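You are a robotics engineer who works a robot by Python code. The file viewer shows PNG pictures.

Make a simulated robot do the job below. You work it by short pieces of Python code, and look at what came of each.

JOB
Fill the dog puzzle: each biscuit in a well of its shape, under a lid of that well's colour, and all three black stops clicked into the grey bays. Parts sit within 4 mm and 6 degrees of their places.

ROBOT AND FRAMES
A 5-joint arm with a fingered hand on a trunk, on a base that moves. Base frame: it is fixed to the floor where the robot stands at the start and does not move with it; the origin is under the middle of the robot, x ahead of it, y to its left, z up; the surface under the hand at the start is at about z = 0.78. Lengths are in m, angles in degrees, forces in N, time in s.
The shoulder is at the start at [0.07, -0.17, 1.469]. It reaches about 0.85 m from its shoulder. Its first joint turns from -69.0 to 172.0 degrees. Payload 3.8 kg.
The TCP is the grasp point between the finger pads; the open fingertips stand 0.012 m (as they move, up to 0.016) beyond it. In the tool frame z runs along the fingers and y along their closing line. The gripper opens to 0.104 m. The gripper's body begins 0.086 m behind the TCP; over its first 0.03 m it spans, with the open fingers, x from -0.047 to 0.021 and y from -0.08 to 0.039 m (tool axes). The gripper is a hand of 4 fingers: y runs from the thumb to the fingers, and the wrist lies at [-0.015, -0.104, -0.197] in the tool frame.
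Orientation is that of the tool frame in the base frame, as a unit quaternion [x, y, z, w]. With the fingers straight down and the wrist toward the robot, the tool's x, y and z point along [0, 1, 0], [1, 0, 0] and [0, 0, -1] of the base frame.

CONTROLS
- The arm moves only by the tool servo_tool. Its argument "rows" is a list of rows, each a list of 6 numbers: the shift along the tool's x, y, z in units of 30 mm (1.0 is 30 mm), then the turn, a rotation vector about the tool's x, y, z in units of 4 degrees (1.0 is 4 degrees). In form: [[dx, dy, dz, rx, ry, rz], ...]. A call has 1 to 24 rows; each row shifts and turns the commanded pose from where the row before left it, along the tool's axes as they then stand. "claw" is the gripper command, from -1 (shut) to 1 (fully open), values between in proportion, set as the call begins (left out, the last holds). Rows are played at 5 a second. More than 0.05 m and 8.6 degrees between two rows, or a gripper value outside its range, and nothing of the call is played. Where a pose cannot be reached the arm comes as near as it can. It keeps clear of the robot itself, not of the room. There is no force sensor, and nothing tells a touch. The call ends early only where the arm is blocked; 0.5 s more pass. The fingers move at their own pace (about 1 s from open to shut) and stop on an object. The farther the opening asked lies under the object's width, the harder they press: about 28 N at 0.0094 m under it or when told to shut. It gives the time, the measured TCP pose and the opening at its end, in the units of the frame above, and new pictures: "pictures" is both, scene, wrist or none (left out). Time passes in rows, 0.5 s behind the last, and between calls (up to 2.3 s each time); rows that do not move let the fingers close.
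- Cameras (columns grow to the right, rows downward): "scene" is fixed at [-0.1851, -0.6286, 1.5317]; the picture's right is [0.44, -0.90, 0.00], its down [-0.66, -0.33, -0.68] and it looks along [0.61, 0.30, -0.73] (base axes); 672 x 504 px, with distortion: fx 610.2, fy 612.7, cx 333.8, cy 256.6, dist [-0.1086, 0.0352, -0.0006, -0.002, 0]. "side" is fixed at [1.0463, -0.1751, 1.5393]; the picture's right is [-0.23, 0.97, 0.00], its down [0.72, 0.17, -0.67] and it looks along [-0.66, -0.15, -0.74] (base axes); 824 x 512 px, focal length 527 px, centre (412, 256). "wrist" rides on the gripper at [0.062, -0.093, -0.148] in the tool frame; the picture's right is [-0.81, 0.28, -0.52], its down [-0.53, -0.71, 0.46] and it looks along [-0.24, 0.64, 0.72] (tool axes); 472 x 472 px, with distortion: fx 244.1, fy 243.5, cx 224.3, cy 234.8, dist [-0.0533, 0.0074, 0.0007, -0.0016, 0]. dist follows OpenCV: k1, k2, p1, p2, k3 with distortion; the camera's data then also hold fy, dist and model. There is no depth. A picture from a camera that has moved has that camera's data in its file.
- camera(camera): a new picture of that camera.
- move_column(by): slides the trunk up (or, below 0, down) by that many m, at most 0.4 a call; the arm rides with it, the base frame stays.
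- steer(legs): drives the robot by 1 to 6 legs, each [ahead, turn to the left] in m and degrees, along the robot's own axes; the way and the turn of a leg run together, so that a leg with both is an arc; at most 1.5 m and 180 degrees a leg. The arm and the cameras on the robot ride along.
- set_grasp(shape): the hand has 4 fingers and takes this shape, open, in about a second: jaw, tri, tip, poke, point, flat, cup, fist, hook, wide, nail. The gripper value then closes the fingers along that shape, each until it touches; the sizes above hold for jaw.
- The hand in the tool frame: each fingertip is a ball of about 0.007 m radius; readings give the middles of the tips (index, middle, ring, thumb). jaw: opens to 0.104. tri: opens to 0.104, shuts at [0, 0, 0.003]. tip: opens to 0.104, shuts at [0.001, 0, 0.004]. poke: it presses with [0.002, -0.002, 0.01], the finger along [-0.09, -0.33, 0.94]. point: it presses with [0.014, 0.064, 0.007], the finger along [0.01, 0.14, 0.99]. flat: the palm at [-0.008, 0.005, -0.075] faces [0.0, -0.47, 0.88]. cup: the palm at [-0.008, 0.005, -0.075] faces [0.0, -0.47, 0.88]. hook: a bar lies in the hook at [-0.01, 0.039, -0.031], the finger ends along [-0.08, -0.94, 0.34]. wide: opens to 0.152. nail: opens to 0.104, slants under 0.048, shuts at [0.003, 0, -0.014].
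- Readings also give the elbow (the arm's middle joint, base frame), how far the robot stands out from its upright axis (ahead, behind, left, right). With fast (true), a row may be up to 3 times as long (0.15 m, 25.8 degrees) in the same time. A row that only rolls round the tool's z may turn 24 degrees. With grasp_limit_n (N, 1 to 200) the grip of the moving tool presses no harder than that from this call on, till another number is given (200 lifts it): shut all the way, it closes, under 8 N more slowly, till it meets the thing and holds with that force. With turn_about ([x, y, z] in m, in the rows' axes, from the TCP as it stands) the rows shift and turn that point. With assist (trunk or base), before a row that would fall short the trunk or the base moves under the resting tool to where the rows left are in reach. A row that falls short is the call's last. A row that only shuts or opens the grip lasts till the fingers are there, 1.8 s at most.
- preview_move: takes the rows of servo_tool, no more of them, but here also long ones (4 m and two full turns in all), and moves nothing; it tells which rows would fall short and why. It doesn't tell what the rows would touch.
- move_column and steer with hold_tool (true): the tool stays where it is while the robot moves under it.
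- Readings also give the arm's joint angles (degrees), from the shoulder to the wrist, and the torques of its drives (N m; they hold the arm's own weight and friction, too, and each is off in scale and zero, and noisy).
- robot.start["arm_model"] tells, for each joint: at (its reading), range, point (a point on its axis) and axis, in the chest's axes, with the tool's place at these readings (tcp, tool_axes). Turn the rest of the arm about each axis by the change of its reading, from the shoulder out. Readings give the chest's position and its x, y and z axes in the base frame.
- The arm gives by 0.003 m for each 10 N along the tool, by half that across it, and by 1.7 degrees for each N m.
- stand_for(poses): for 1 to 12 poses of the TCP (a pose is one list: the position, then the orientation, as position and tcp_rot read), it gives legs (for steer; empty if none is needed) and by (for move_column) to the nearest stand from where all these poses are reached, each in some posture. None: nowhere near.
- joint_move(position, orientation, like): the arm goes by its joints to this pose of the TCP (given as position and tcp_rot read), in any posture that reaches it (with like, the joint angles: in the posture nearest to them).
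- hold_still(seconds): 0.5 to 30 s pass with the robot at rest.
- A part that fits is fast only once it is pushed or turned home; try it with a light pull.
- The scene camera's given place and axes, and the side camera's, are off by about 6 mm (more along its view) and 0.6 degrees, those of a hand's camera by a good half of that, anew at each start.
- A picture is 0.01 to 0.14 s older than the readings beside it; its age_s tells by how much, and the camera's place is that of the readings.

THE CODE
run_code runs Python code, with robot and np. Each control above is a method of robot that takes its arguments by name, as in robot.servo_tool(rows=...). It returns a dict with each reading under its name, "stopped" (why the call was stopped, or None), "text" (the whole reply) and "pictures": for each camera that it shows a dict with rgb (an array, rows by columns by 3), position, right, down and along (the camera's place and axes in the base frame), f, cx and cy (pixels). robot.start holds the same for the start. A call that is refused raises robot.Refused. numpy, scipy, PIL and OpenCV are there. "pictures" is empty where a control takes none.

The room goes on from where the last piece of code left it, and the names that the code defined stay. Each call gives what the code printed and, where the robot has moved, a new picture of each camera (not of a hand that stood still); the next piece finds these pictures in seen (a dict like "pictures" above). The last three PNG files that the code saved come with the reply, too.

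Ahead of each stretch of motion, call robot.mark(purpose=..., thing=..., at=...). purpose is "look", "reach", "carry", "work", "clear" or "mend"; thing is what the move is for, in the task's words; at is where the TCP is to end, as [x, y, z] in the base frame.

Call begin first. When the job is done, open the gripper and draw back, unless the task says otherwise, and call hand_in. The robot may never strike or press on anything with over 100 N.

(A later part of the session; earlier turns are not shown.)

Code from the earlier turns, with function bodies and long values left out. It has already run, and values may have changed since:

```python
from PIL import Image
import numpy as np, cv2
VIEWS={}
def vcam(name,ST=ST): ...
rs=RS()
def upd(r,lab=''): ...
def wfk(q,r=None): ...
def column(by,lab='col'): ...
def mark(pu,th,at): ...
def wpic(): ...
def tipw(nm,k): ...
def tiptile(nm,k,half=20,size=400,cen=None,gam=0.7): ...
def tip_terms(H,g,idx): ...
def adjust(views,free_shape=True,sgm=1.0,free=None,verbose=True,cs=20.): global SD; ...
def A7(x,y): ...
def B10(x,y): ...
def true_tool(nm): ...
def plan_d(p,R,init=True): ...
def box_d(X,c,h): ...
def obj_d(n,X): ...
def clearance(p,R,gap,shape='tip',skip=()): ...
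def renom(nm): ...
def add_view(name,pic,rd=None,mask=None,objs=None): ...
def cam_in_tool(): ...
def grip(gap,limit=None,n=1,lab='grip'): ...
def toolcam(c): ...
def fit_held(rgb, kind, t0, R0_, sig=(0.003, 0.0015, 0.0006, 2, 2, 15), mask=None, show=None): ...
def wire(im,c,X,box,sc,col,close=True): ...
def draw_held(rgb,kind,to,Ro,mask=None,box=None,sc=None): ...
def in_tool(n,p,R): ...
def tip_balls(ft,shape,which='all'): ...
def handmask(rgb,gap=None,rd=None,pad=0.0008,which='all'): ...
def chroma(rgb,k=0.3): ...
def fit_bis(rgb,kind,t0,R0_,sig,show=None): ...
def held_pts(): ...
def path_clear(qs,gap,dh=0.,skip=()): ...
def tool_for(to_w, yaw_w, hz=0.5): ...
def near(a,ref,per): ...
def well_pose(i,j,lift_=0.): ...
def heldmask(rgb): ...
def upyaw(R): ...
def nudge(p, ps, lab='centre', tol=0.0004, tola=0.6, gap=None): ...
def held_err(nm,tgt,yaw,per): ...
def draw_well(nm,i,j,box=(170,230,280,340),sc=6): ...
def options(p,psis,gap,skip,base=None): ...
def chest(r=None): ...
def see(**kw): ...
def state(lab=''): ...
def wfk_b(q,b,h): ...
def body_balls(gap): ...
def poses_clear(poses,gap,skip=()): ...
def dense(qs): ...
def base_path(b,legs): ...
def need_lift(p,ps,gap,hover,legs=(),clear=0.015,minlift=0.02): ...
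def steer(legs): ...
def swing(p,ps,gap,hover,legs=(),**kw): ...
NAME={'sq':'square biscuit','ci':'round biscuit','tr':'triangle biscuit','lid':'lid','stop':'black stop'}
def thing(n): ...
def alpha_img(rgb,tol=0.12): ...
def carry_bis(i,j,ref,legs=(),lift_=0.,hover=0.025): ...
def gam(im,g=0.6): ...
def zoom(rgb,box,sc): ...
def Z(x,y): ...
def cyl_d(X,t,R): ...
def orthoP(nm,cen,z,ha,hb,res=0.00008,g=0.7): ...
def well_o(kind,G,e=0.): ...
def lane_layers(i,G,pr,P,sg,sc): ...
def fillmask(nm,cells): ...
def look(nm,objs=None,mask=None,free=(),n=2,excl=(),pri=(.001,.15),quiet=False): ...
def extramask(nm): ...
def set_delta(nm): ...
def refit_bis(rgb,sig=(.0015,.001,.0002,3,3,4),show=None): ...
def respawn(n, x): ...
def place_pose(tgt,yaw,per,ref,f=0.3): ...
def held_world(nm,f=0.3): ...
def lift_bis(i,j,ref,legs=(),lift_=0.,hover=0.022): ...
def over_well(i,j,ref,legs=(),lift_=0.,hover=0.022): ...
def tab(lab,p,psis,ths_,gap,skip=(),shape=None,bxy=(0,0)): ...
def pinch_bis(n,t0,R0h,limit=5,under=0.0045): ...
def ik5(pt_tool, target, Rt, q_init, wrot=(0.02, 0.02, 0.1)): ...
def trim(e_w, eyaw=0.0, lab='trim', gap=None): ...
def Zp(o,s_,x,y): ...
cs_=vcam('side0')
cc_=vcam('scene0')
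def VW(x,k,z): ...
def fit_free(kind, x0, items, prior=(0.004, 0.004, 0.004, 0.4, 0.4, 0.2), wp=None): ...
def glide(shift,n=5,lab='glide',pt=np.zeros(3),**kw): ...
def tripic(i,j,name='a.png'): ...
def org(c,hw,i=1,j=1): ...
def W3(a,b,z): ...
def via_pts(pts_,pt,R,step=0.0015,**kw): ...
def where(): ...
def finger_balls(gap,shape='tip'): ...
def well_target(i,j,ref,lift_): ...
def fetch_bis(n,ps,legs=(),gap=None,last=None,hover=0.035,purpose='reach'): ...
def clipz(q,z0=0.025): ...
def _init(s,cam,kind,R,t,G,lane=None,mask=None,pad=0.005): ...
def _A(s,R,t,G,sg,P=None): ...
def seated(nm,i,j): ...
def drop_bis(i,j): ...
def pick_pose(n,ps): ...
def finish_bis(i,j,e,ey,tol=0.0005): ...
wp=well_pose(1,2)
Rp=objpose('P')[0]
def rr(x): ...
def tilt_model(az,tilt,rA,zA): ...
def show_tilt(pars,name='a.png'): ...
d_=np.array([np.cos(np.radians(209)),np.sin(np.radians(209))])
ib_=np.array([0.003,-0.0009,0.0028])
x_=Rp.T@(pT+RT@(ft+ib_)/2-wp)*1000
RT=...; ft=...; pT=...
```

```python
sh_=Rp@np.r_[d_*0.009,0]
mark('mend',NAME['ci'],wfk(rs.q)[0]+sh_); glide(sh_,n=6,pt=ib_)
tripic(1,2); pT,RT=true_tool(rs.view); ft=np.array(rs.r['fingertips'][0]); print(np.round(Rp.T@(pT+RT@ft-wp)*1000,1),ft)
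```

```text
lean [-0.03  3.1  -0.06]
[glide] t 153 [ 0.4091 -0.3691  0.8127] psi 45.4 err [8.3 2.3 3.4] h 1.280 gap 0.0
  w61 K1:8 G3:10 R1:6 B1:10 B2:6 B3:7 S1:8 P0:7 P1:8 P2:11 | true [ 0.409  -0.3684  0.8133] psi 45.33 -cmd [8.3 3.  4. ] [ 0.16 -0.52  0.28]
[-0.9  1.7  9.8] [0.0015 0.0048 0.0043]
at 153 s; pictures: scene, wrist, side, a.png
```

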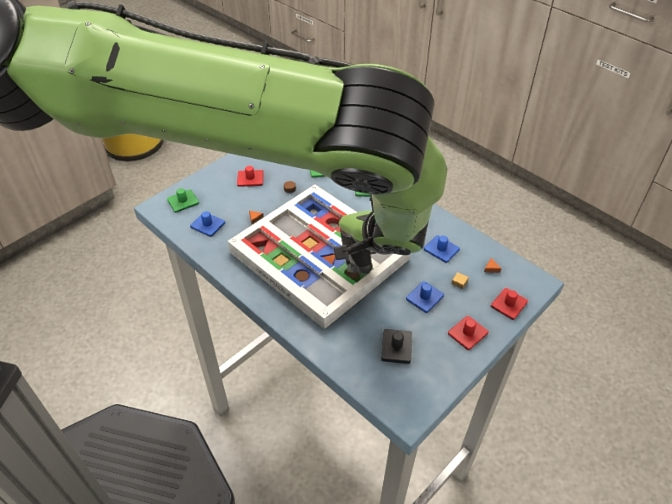

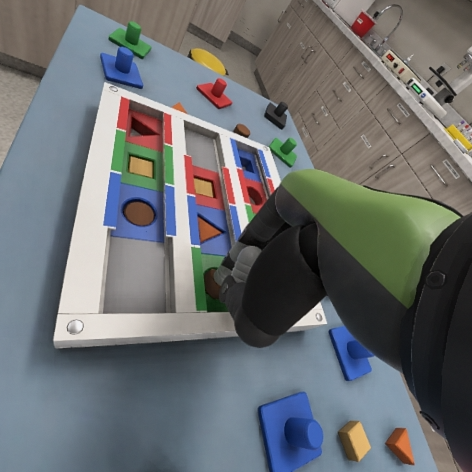

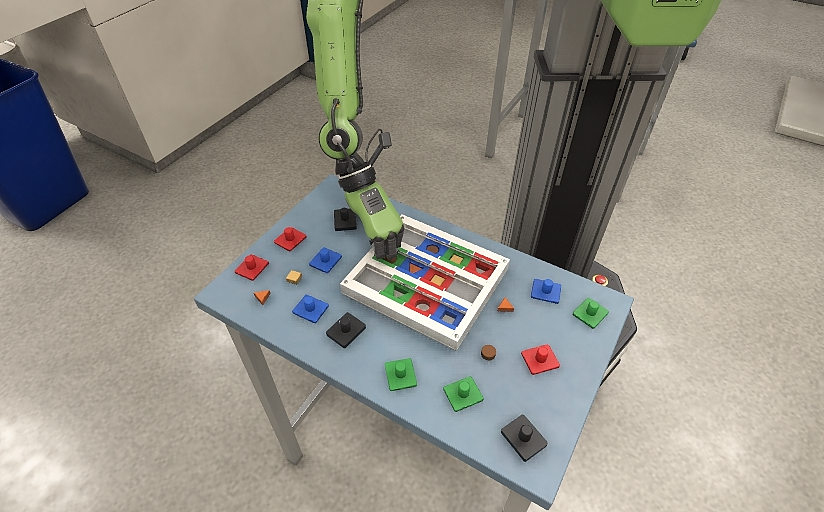

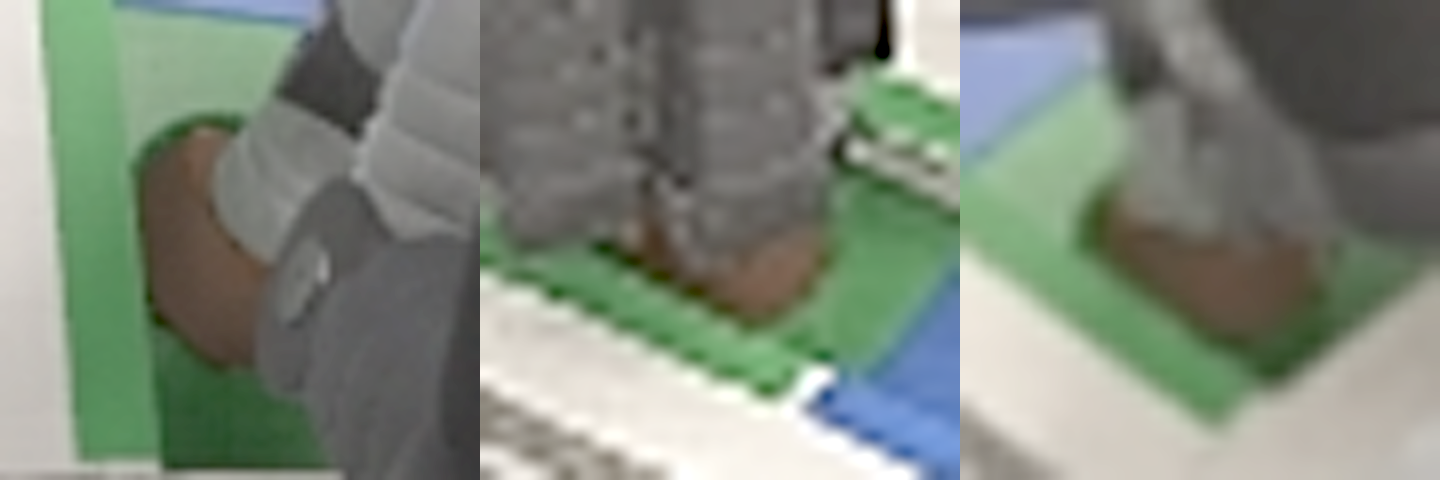

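```python
for lab,q,r in rs.log[-12:]:
    print(lab,np.round(q,2),r['joint angles'],r['joint torques'],r['fingertips'][0])
def jac(q,pt):
    J=[]
    for k in range(5):
        d=np.zeros(5); d[k]=0.01; a=wfk(q+d); b=wfk(q-d); J.append(((a[0]+a[1]@pt)-(b[0]+b[1]@pt))/np.radians(0.02))
    return np.array(J)
print(np.round(jac(rs.q,ib_),3))
print(robot.start['arm_model'])
```

```text
trim [-57.86  88.13  93.53  14.71  62.5 ] [-57.7, 88.3, 0.0, 93.6, 0.0, 14.6, 62.6] [4.31, 5.22, 0.56, 0.47, 0.02, 0.29, -0.02] [0.0009, 0.0157, 0.0043]
grip [-57.86  88.13  93.53  14.71  62.5 ] [-57.7, 88.3, 0.0, 93.6, 0.0, 14.6, 62.6] [4.06, 5.86, 0.31, 0.46, 0.04, 0.35, 0.0] [0.0005, 0.0198, 0.0039]
path [-58.1   88.55  94.01  14.7   63.24] [-58.2, 88.9, 0.0, 94.2, 0.0, 14.6, 63.1] [3.91, 5.31, 0.54, 0.37, 0.06, 0.28, 0.01] [0.0007, 0.009, 0.004]
col [-58.1   88.55  94.01  14.7   63.24] [-58.2, 89.1, 0.0, 94.2, 0.0, 14.7, 63.3] [3.41, 5.26, 0.87, 0.03, 0.05, -0.17, -0.05] [0.0029, 0.0007, 0.0023]
path [-58.14  90.81  92.69  17.58  66.61] [-58.0, 90.9, 0.0, 92.7, 0.0, 17.7, 66.6] [5.15, 5.65, 0.62, 0.23, 0.05, 0.34, 0.01] [0.0019, 0.0049, 0.0046]
path [-58.32  89.16  93.22  16.4   64.45] [-58.4, 89.5, 0.0, 93.4, 0.0, 16.3, 64.5] [3.81, 5.3, 0.59, 0.19, 0.03, 0.38, 0.01] [0.0028, -0.004, 0.0022]
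col [-58.32  89.16  93.22  16.4   64.45] [-58.3, 89.5, 0.0, 93.2, 0.0, 16.4, 64.5] [3.55, 5.01, 0.39, 0.14, 0.09, 0.32, -0.01] [0.0028, -0.004, 0.0022]
 [-58.32  89.16  93.22  16.4   64.45] [-58.4, 89.5, 0.0, 93.3, 0.0, 16.3, 64.5] [4.62, 5.41, 0.55, 0.27, 0.12, 0.31, 0.05] [0.0022, 0.0037, 0.0036]
path [-58.42  88.67  91.66  17.78  63.82] [-58.5, 89.0, 0.0, 91.7, 0.0, 17.9, 64.0] [3.46, 5.55, 0.56, 0.31, 0.08, 0.32, 0.01] [0.0037, -0.0014, 0.0018]
path [-57.51  87.54  93.48  14.17  61.51] [-57.5, 87.8, 0.0, 93.5, 0.0, 14.4, 61.7] [4.26, 5.43, 0.59, 0.54, 0.08, 0.28, -0.03] [0.0032, -0.0004, 0.0038]
col [-57.51  87.54  93.48  14.17  61.51] [-57.4, 87.9, 0.0, 93.4, 0.0, 14.6, 61.8] [1.32, 4.68, 0.62, -0.11, 0.06, -0.03, -0.1] [0.0019, 0.0004, 0.0026]
glide [-58.57  87.97  91.7   18.24  63.39] [-58.0, 88.6, 0.0, 91.4, 0.0, 18.7, 63.8] [-4.26, 2.23, 1.01, 1.45, 0.07, 0.44, 0.03] [0.0015, 0.0048, 0.0043]
[[ 0.459  0.115  0.228]
 [ 0.248  0.008  0.148]
 [-0.132  0.475  0.055]
 [-0.082  0.195  0.068]
 [-0.016  0.036  0.012]]
{'at': [-53.0, 86.61, 0.0, 97.38, 0.0, -7.39, 86.61], 'range': [[-66.0, 170.0], [-23.0, 147.0], [0.0, 0.0], [2.0, 144.0], [0.0, 0.0], [-115.0, 115.0], [-172.0, 172.0]], 'point': [[0.07, -0.1, 0.0001], [0.07, -0.1691, 0.0001], [0.0652, -0.2708, -0.0035], [0.0718, -0.5081, -0.0355], [0.1274, -0.5258, -0.111], [0.2436, -0.5011, -0.2628], [0.2767, -0.5012, -0.3068]], 'axis': [[0.0, -1.0, 0.0003], [-0.6019, 0.0002, 0.7986], [0.0, 0.0, 0.0], [0.7972, -0.0589, 0.6008], [0.0, 0.0, 0.0], [0.7972, -0.0589, 0.6008], [0.6018, -0.0003, -0.7986]], 'slides': [False, False, False, False, False, False, False], 'tcp': [0.3481, -0.4862, -0.4601], 'tool_axes': [[0.0001, 1.0, -0.0004], [1.0, -0.0001, 0.0], [0.0, -0.0004, -1.0]]}
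at 153 s; pictures: none, as the robot has not moved
```

```python
sh_=Rp@np.r_[d_*0.001,0.0025]
mark('mend',NAME['ci'],wfk(rs.q)[0]+sh_); glide(sh_,n=4,pt=ib_)
tripic(1,2); pT,RT=true_tool(rs.view); ft=np.array(rs.r['fingertips'][0]); print(np.round(Rp.T@(pT+RT@ft-wp)*1000,1),ft,rs.r['joint torques'])
```

```text
lean [-0.07  1.59 -0.03]
[glide] t 154 [ 0.4064 -0.3677  0.8156] psi 45.3 err [6.5 3.9 3.9] h 1.280 gap 0.0
  w62 K1:9 G3:10 R1:7 B1:10 B3:7 S1:8 P0:8 P1:9 P2:11 | true [ 0.4069 -0.3677  0.8147] psi 45.21 -cmd [7.  3.9 3. ] [ 0.04 -0.71  0.12]
[-4.1 -0.1 11.6] [0.0014 0.0028 0.0039] [-2.79, 3.7, 0.82, -0.35, 0.05, 0.27, -0.03]
at 154 s; pictures: scene, wrist, side, a.png
```

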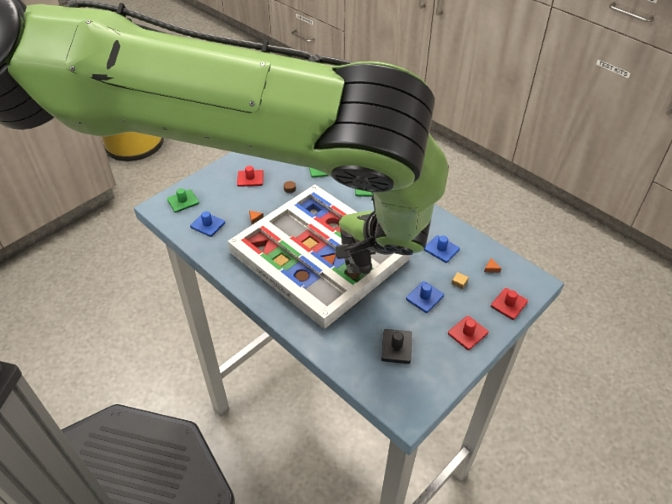

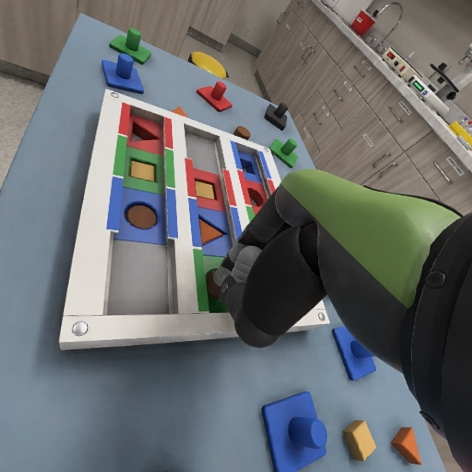

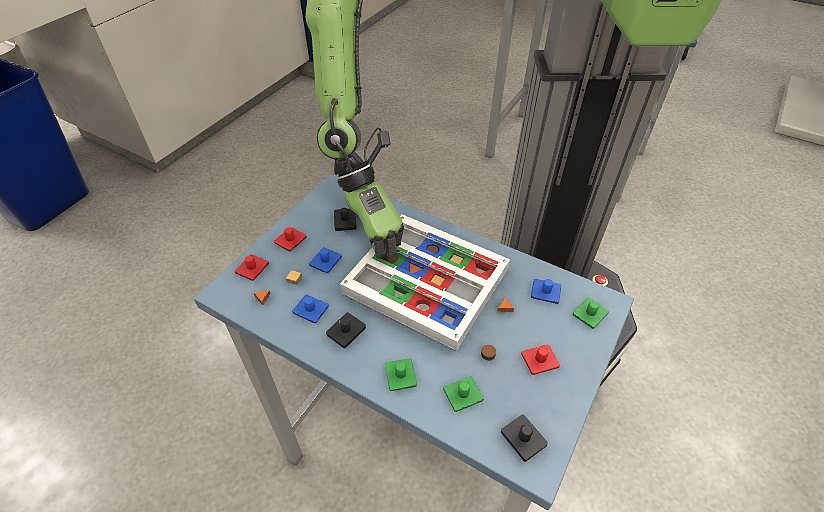

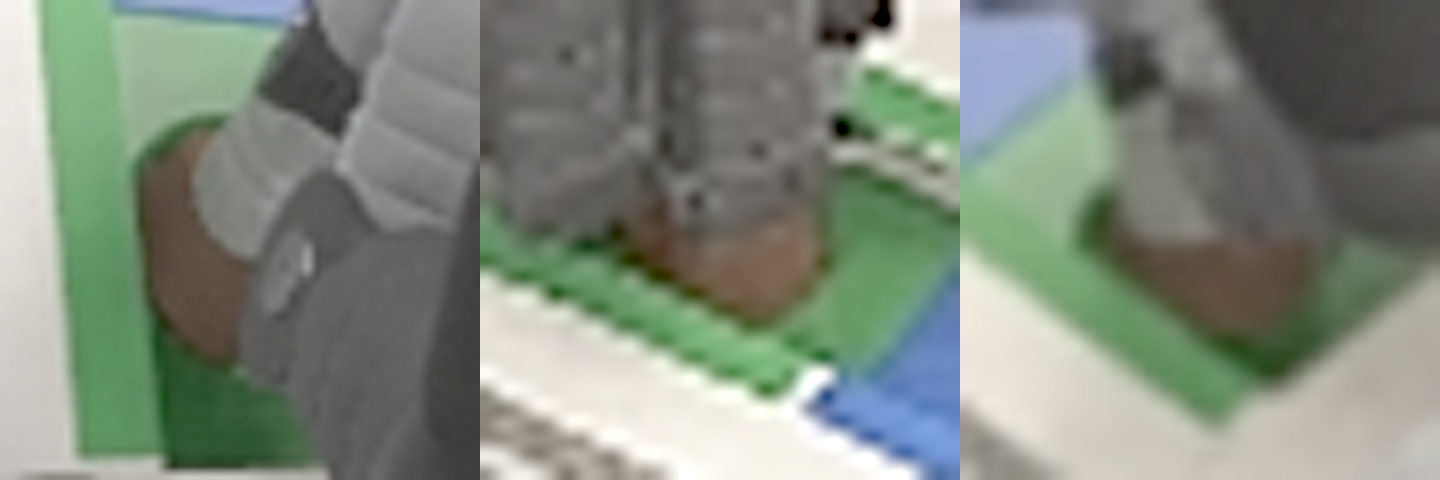

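```python
def ov(nm,pars,hw=22,sc=11,draw=True):
    c=vcam(nm); pic=VIEWS[nm]['cam'].rgb; u,v=np.round(c.proj(wp)).astype(int); box=np.array([u-hw,v-hw,u+hw,v+hw])
    im=cv2.resize(pic[box[1]:box[3],box[0]:box[2]],None,fx=sc,fy=sc,interpolation=cv2.INTER_CUBIC).astype(float); im=np.ascontiguousarray(np.clip((im-20)*2.2,0,255).astype(np.uint8))
    lo,hi=tilt_model(*pars)
    if draw:
      for ring,col in ((lo,(0,255,255)),(hi,(255,255,0))):
        for q in (c.proj(wp+ring@Rp.T/1000)-box[:2]+0.5)*sc-0.5: cv2.circle(im,(int(q[0]),int(q[1])),1,col,-1)
    return im
pars=(209,35,12.3,-0.5)
Image.fromarray(np.vstack([np.hstack([ov(n,pars,draw=d) for n in ('w55','w60','w61','w62')]) for d in (False,True)])).save('a.png')
```

```text
at 154 s; pictures: a.png
```

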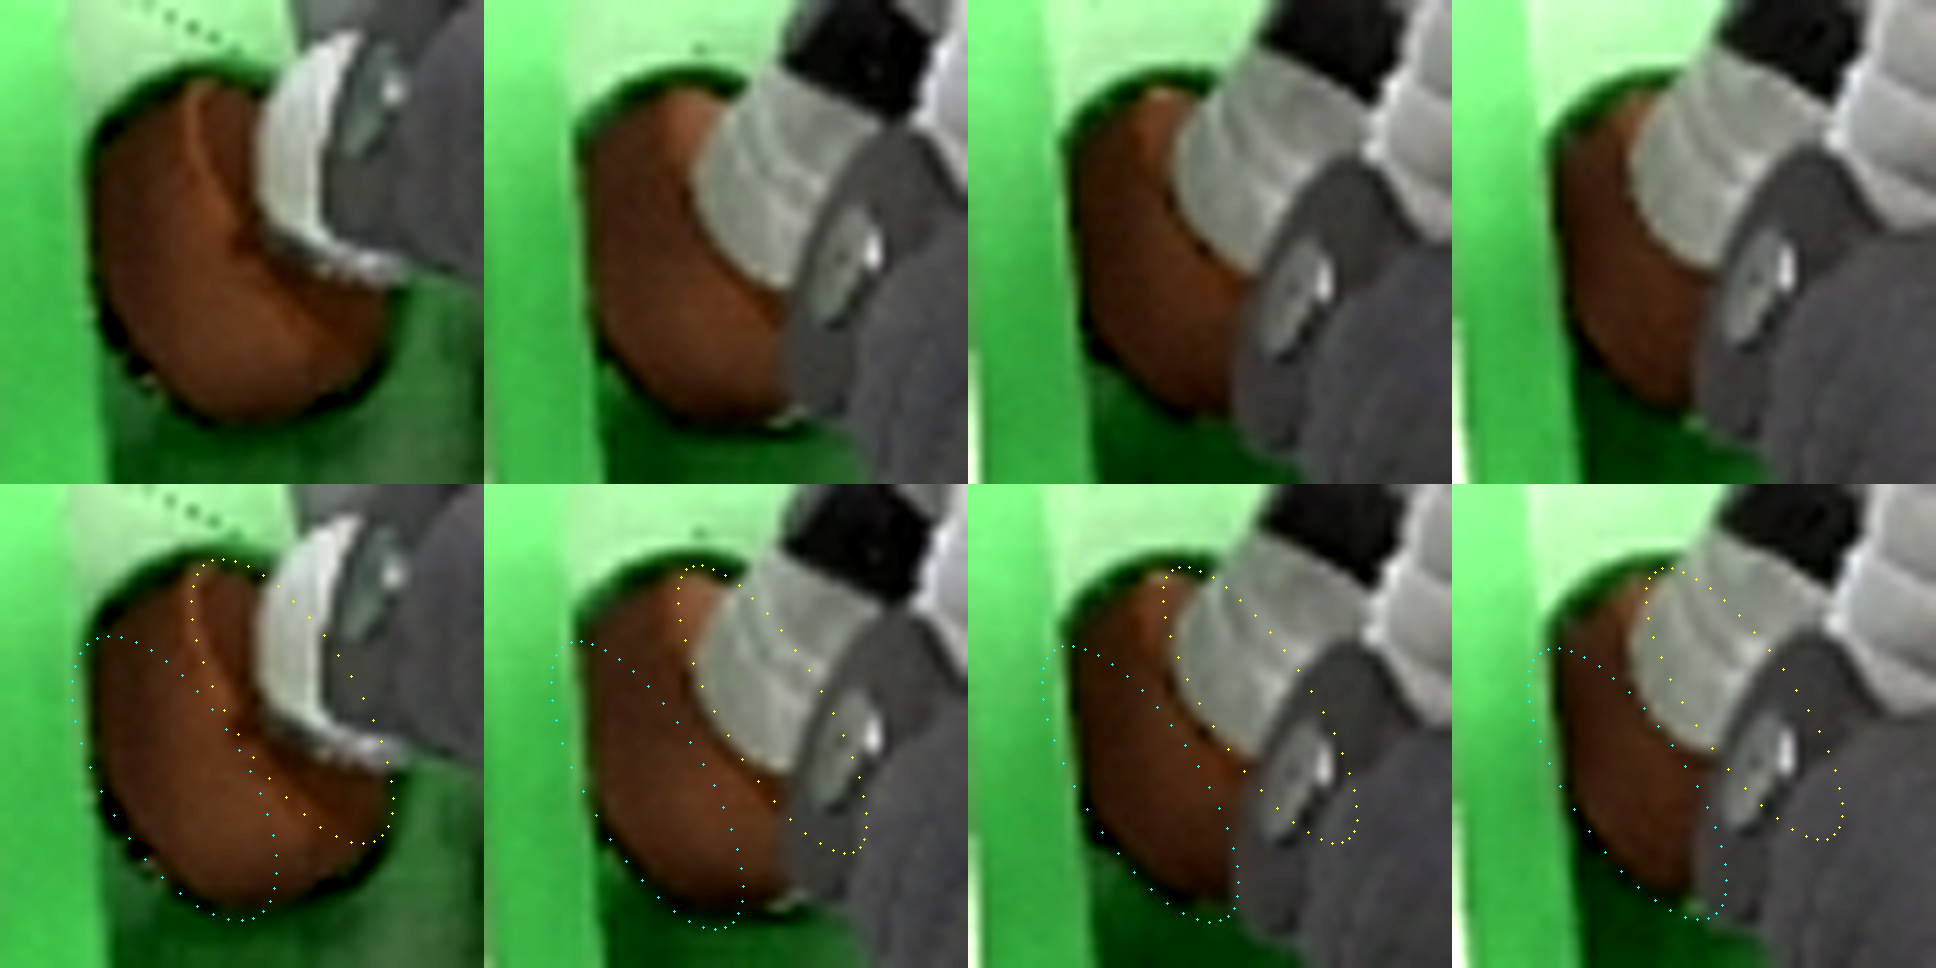

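```python
sh_=Rp@np.r_[d_*0.003,-0.005]
mark('mend',NAME['ci'],wfk(rs.q)[0]+sh_); glide(sh_,n=5,pt=ib_)
tripic(1,2); pT,RT=true_tool(rs.view); ft=np.array(rs.r['fingertips'][0]); print(np.round(Rp.T@(pT+RT@ft-wp)*1000,1),ft,rs.r['joint torques'])
Image.fromarray(np.hstack([ov(rs.view,pars,draw=d) for d in (False,True)])).save('b.png')
```

```text
lean [-0.04 -1.66  0.03]
[glide] t 155 [ 0.4049 -0.3645  0.8122] psi 45.6 err [8.  7.6 5.4] h 1.280 gap 0.0
  w63 K1:9 G3:10 R1:7 B1:10 B3:7 S1:8 P0:8 P1:9 P2:10 | true [ 0.4041 -0.3643  0.8128] psi 45.41 -cmd [7.2 7.8 6. ] [ 0.36 -0.41  0.37]
[-9.2 -0.5 10. ] [ 0.0016 -0.0003  0.0035] [-6.81, 2.58, 0.72, -2.27, 0.1, -0.92, -0.28]
at 155 s; pictures: scene, wrist, side, a.png, b.png
```

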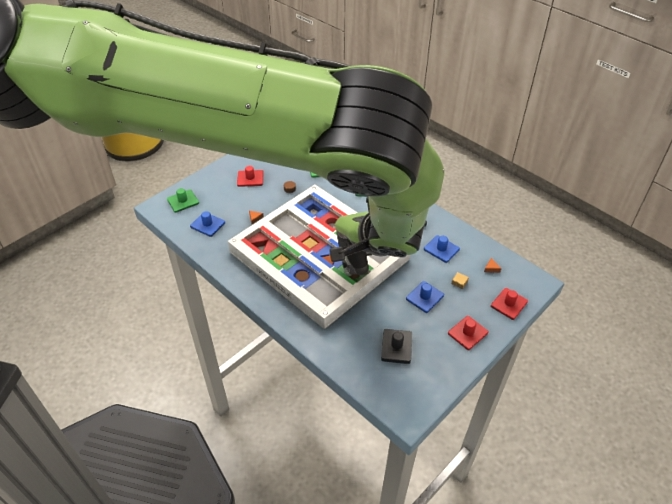

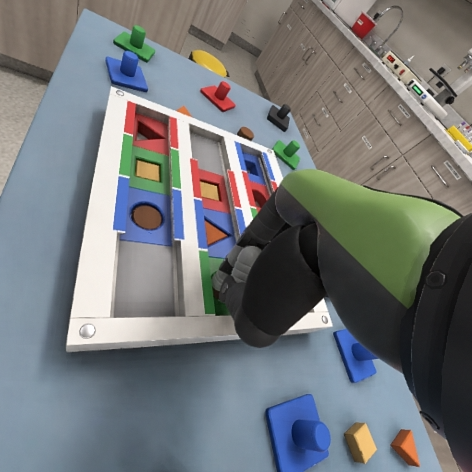

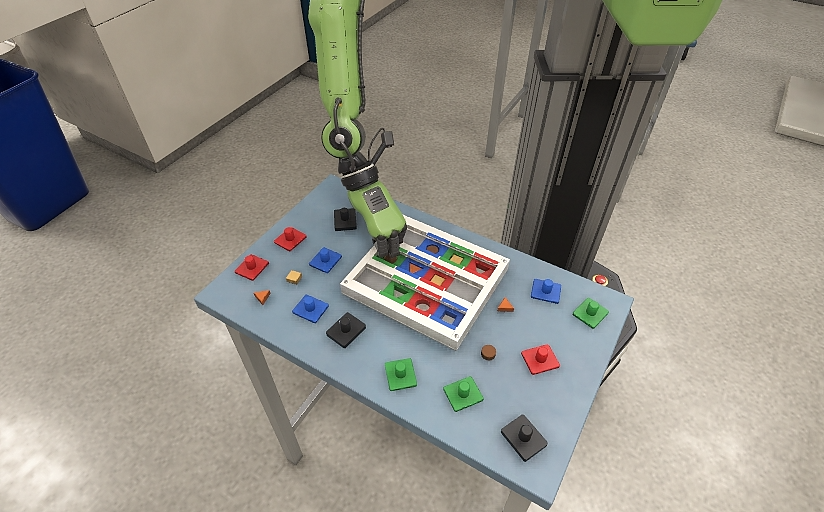

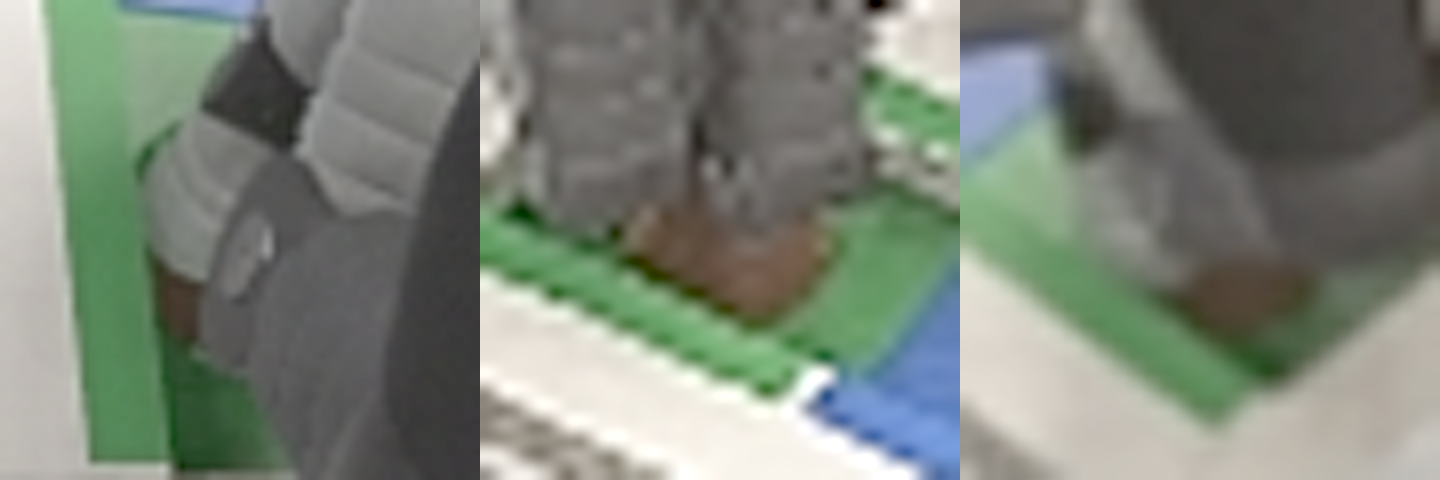

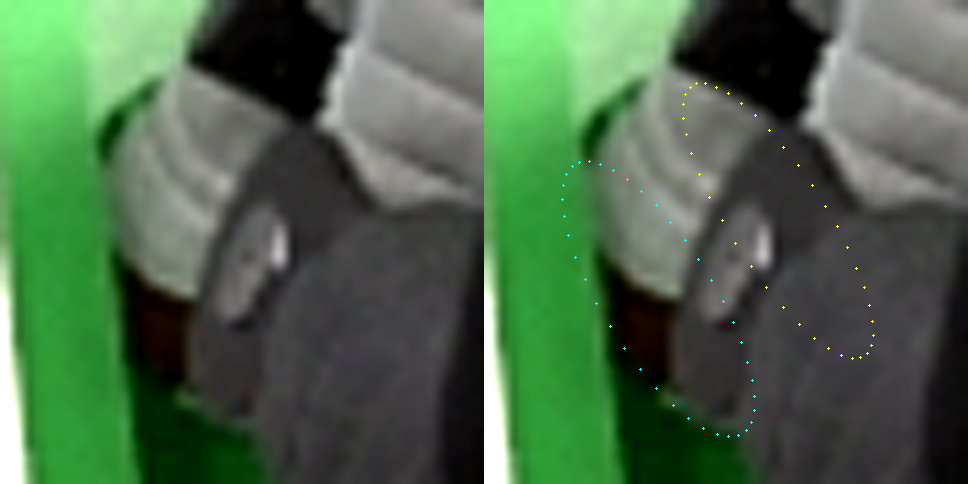

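```python
def avgpic(cam,n=4): return np.mean([robot.camera(camera=cam)['pictures'][cam]['rgb'].astype(float) for _ in range(n)],0).astype(np.uint8)
def ov2(c,pic,pars,hw=12,sc=20):
    u,v=np.round(c.proj(wp)).astype(int); box=np.array([u-hw,v-hw,u+hw,v+hw])
    im=np.ascontiguousarray(gam(cv2.resize(pic[box[1]:box[3],box[0]:box[2]],None,fx=sc,fy=sc,interpolation=cv2.INTER_CUBIC)))
    if pars:
        lo,hi=tilt_model(*pars)
        for ring,col in ((lo,(0,255,255)),(hi,(255,255,0))):
            for q in (c.proj(wp+ring@Rp.T/1000)-box[:2]+0.5)*sc-0.5: cv2.circle(im,(int(q[0]),int(q[1])),2,col,-1)
        a=np.linspace(0,2*np.pi,40)
        for q in (c.proj(wp+np.c_[12.8*np.cos(a),12.8*np.sin(a),0*a]@Rp.T/1000)-box[:2]+0.5)*sc-0.5: cv2.circle(im,(int(q[0]),int(q[1])),1,(255,0,255),-1)
    return im
ps_,pc_=avgpic('side'),avgpic('scene')
Image.fromarray(np.vstack([np.hstack([ov2(c,p,q) for q in (None,(209,35,12.3,-0.5),(209,24,12.8,-2.5))]) for c,p in ((cs_,ps_),(cc_,pc_))])).save('a.png')
```

```text
at 155 s; pictures: a.png
```

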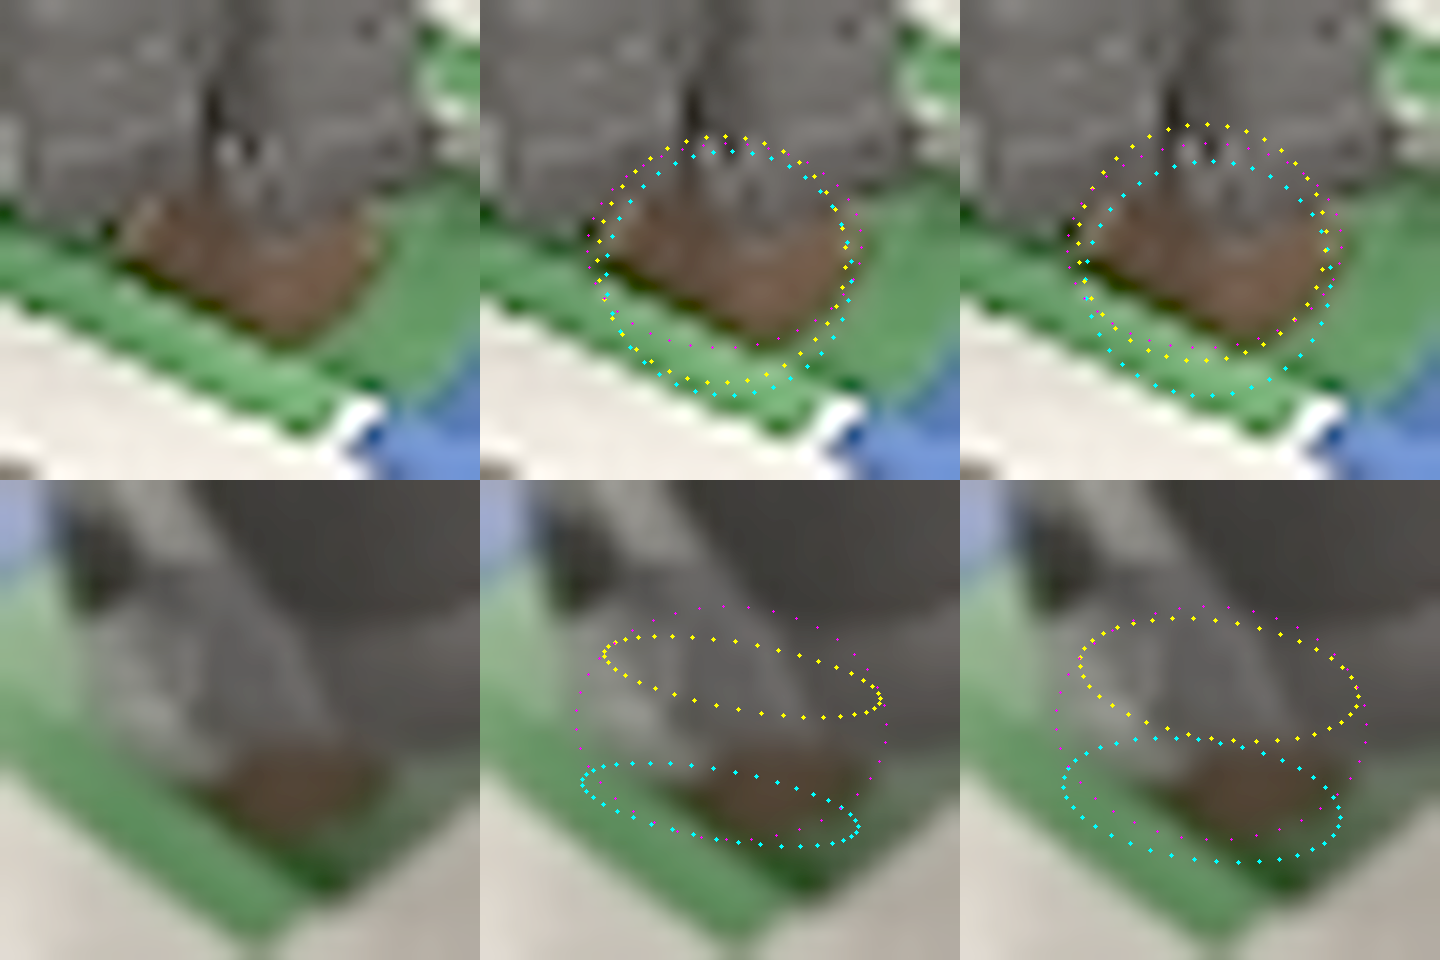

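```python
mark('mend',NAME['ci'],wfk(rs.q)[0]+[0.006,0.006,0.02]); glide(np.array([0.006,0.006,0.004]),n=3,pt=ib_); column(0.018)
tripic(1,2); pT,RT=true_tool(rs.view); ft=np.array(rs.r['fingertips'][0]); print(np.round(Rp.T@(pT+RT@ft-wp)*1000,1),ft,rs.r['joint torques'])
ps_,pc_=avgpic('side'),avgpic('scene')
Image.fromarray(np.vstack([np.hstack([ov2(c,p,q,hw=h,sc=240//h) for q in (None,(209,35,12.3,-0.5),(209,24,12.8,-2.5))]) for c,p,h in ((vcam(rs.view),VIEWS[rs.view]['cam'].rgb,24),(cc_,pc_,12))])).save('b.png')
```

```text
lean [ 0.    0.01 -0.  ]
[glide] t 156 [ 0.4051 -0.3646  0.8131] psi 45.3 err [2.7 1.9 2.3] h 1.280 gap 0.0
[col] t 157 [ 0.4064 -0.3636  0.8297] psi 45.3 err [3.7 2.6 0.9] h 1.298 gap 0.0
  w64 K1:9 G3:9 R1:7 B1:9 B2:6 B3:7 S1:8 T2:8 P0:8 P1:10 P2:11 | true [ 0.4049 -0.3634  0.8298] psi 45.23 -cmd [2.2 2.8 1. ] [-0.11 -0.08  0.19]
[-10.5   0.4  27.5] [ 0.003  -0.0013  0.0031] [3.93, 6.09, 0.42, 0.35, 0.12, 0.43, 0.05]
at 157 s; pictures: scene, wrist, side, a.png, b.png
```

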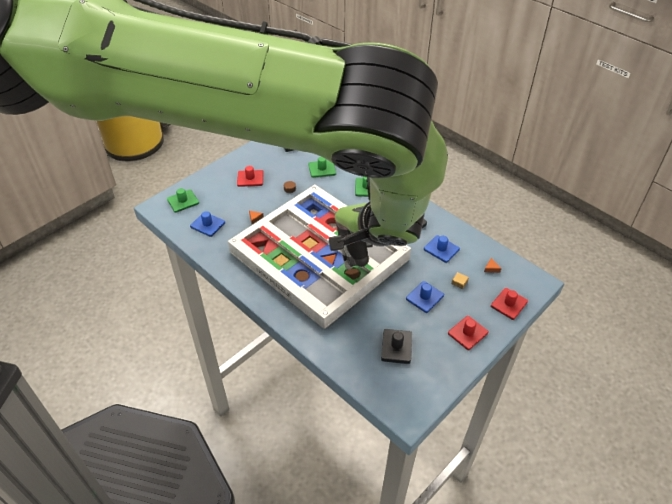

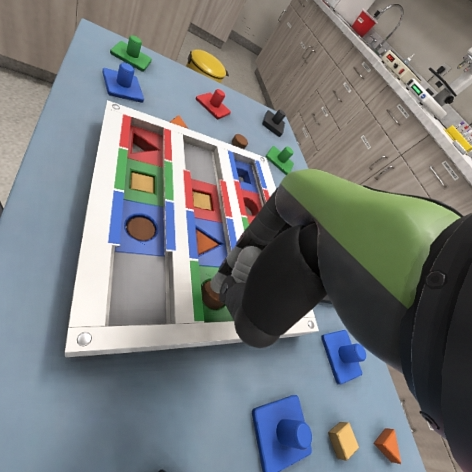

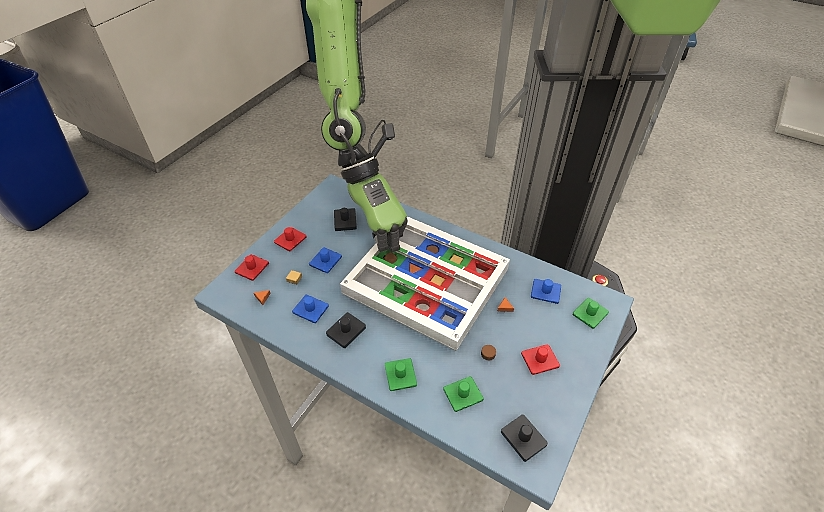

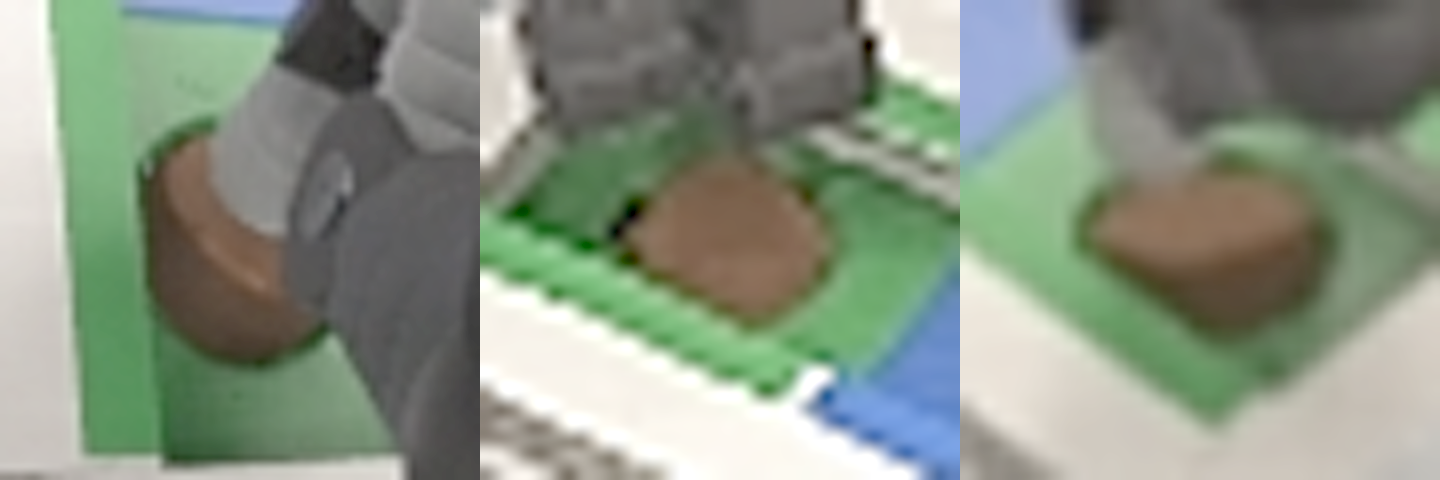

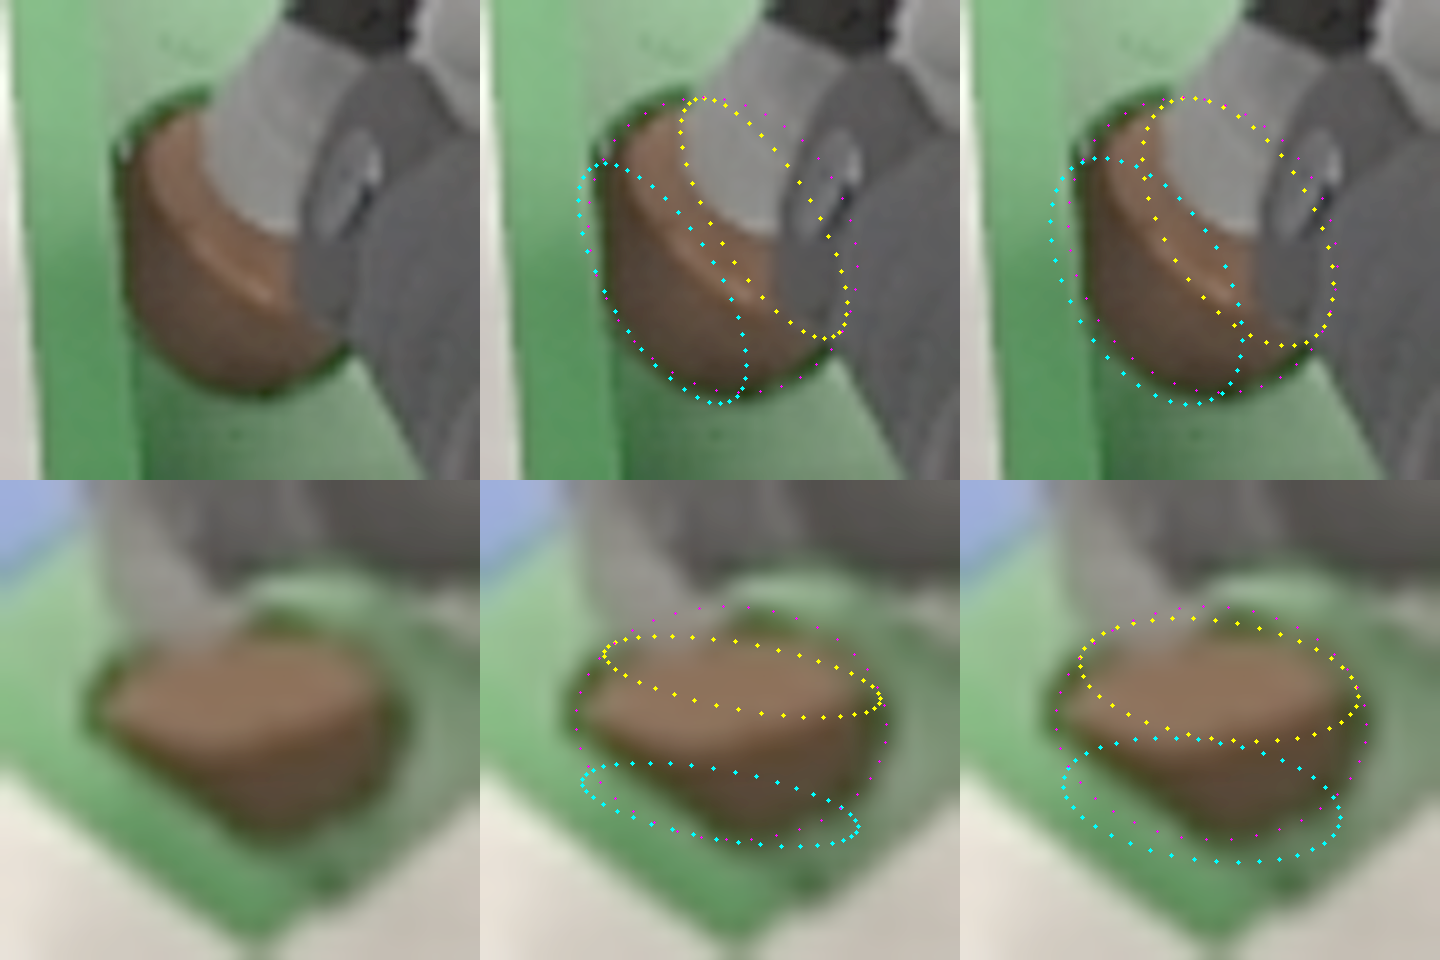

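```python
Image.fromarray(np.vstack([np.hstack([ov2(c,p,q,hw=h,sc=240//h) for q in ((235,26,12.6,-2.0),(245,28,12.6,-1.2),(255,30,12.6,-0.7))]) for c,p,h in ((vcam(rs.view),VIEWS[rs.view]['cam'].rgb,24),(cc_,pc_,12),(cs_,ps_,12))])).save('b.png')
```

```text
at 157 s; pictures: b.png
```

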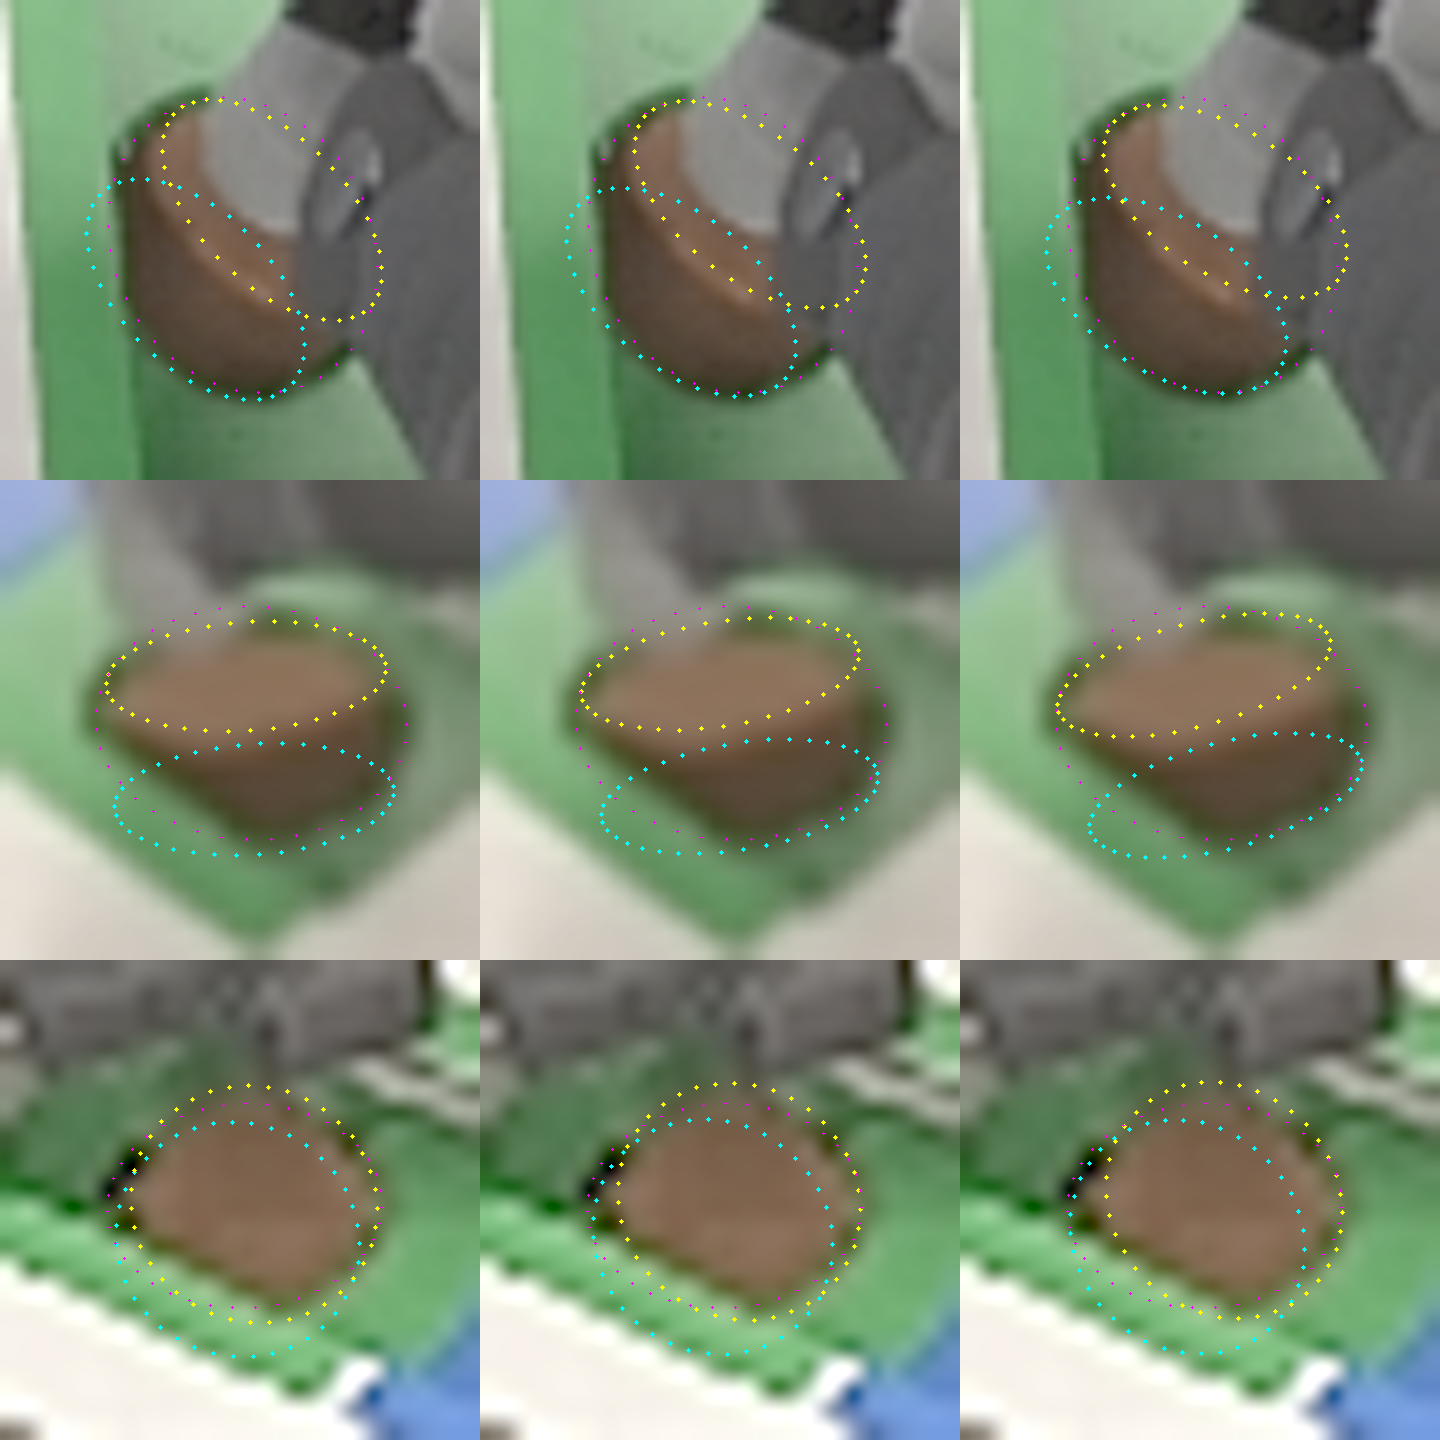

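```python
d_=np.array([np.cos(np.radians(240)),np.sin(np.radians(240))]); ib_=np.array([0.003,-0.0009,0.003])
mark('mend',NAME['ci'],W3(*(d_*6.3),9.0))
via_pts([W3(*(d_*6.3),27)],ib_,wfk(rs.q)[1],step=0.006)
see(); pT,RT=true_tool(rs.view); ft=np.array(rs.r['fingertips'][0]); x_=Rp.T@(pT+RT@(ft+ib_)/2-wp)*1000; print(np.round(x_,1),ft,np.degrees(np.arccos(-RT[2,2])))
if np.linalg.norm(x_[:2]-d_*6.3)<1.6:
    column((5.5-x_[2])/1000); tripic(1,2); pT,RT=true_tool(rs.view); ft=np.array(rs.r['fingertips'][0]); print(np.round(Rp.T@(pT+RT@ft-wp)*1000,1),ft,rs.r['joint torques'])
```

```text
3 lean [-0.05 -1.62  0.03]
[path] t 158 [ 0.4098 -0.3733  0.8284] psi 45.3 err [2.3 0.9 0.1] h 1.298 gap 0.0
  w65 K1:8 G3:9 R1:6 B1:9 B2:6 B3:7 S1:8 T2:8 P0:7 P1:9 P2:10 | true [ 0.4093 -0.3718  0.8295] psi 45.25 -cmd [1.7 2.5 1.2] [0.21 0.18 0.25]
[-3.2 -4.9 27.2] [0.0035 0.0012 0.003 ] 1.073452992181609
[col] t 159 [ 0.4124 -0.3685  0.8121] psi 45.4 err [4.7 5.7 4.8] h 1.277 gap 0.0
  w66 K1:8 G3:10 R1:7 B1:10 B2:6 B3:7 S1:8 T2:10 P0:8 P1:9 P2:11 | true [ 0.4131 -0.369   0.8124] psi 45.36 -cmd [5.4 5.2 5. ] [0.26 0.03 0.35]
[-0.8 -4.  10.8] [ 0.0023 -0.0026  0.0023] [-1.93, 3.56, 0.76, -1.03, 0.05, -0.81, -0.26]
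at 159 s; pictures: scene, wrist, side, a.png
```

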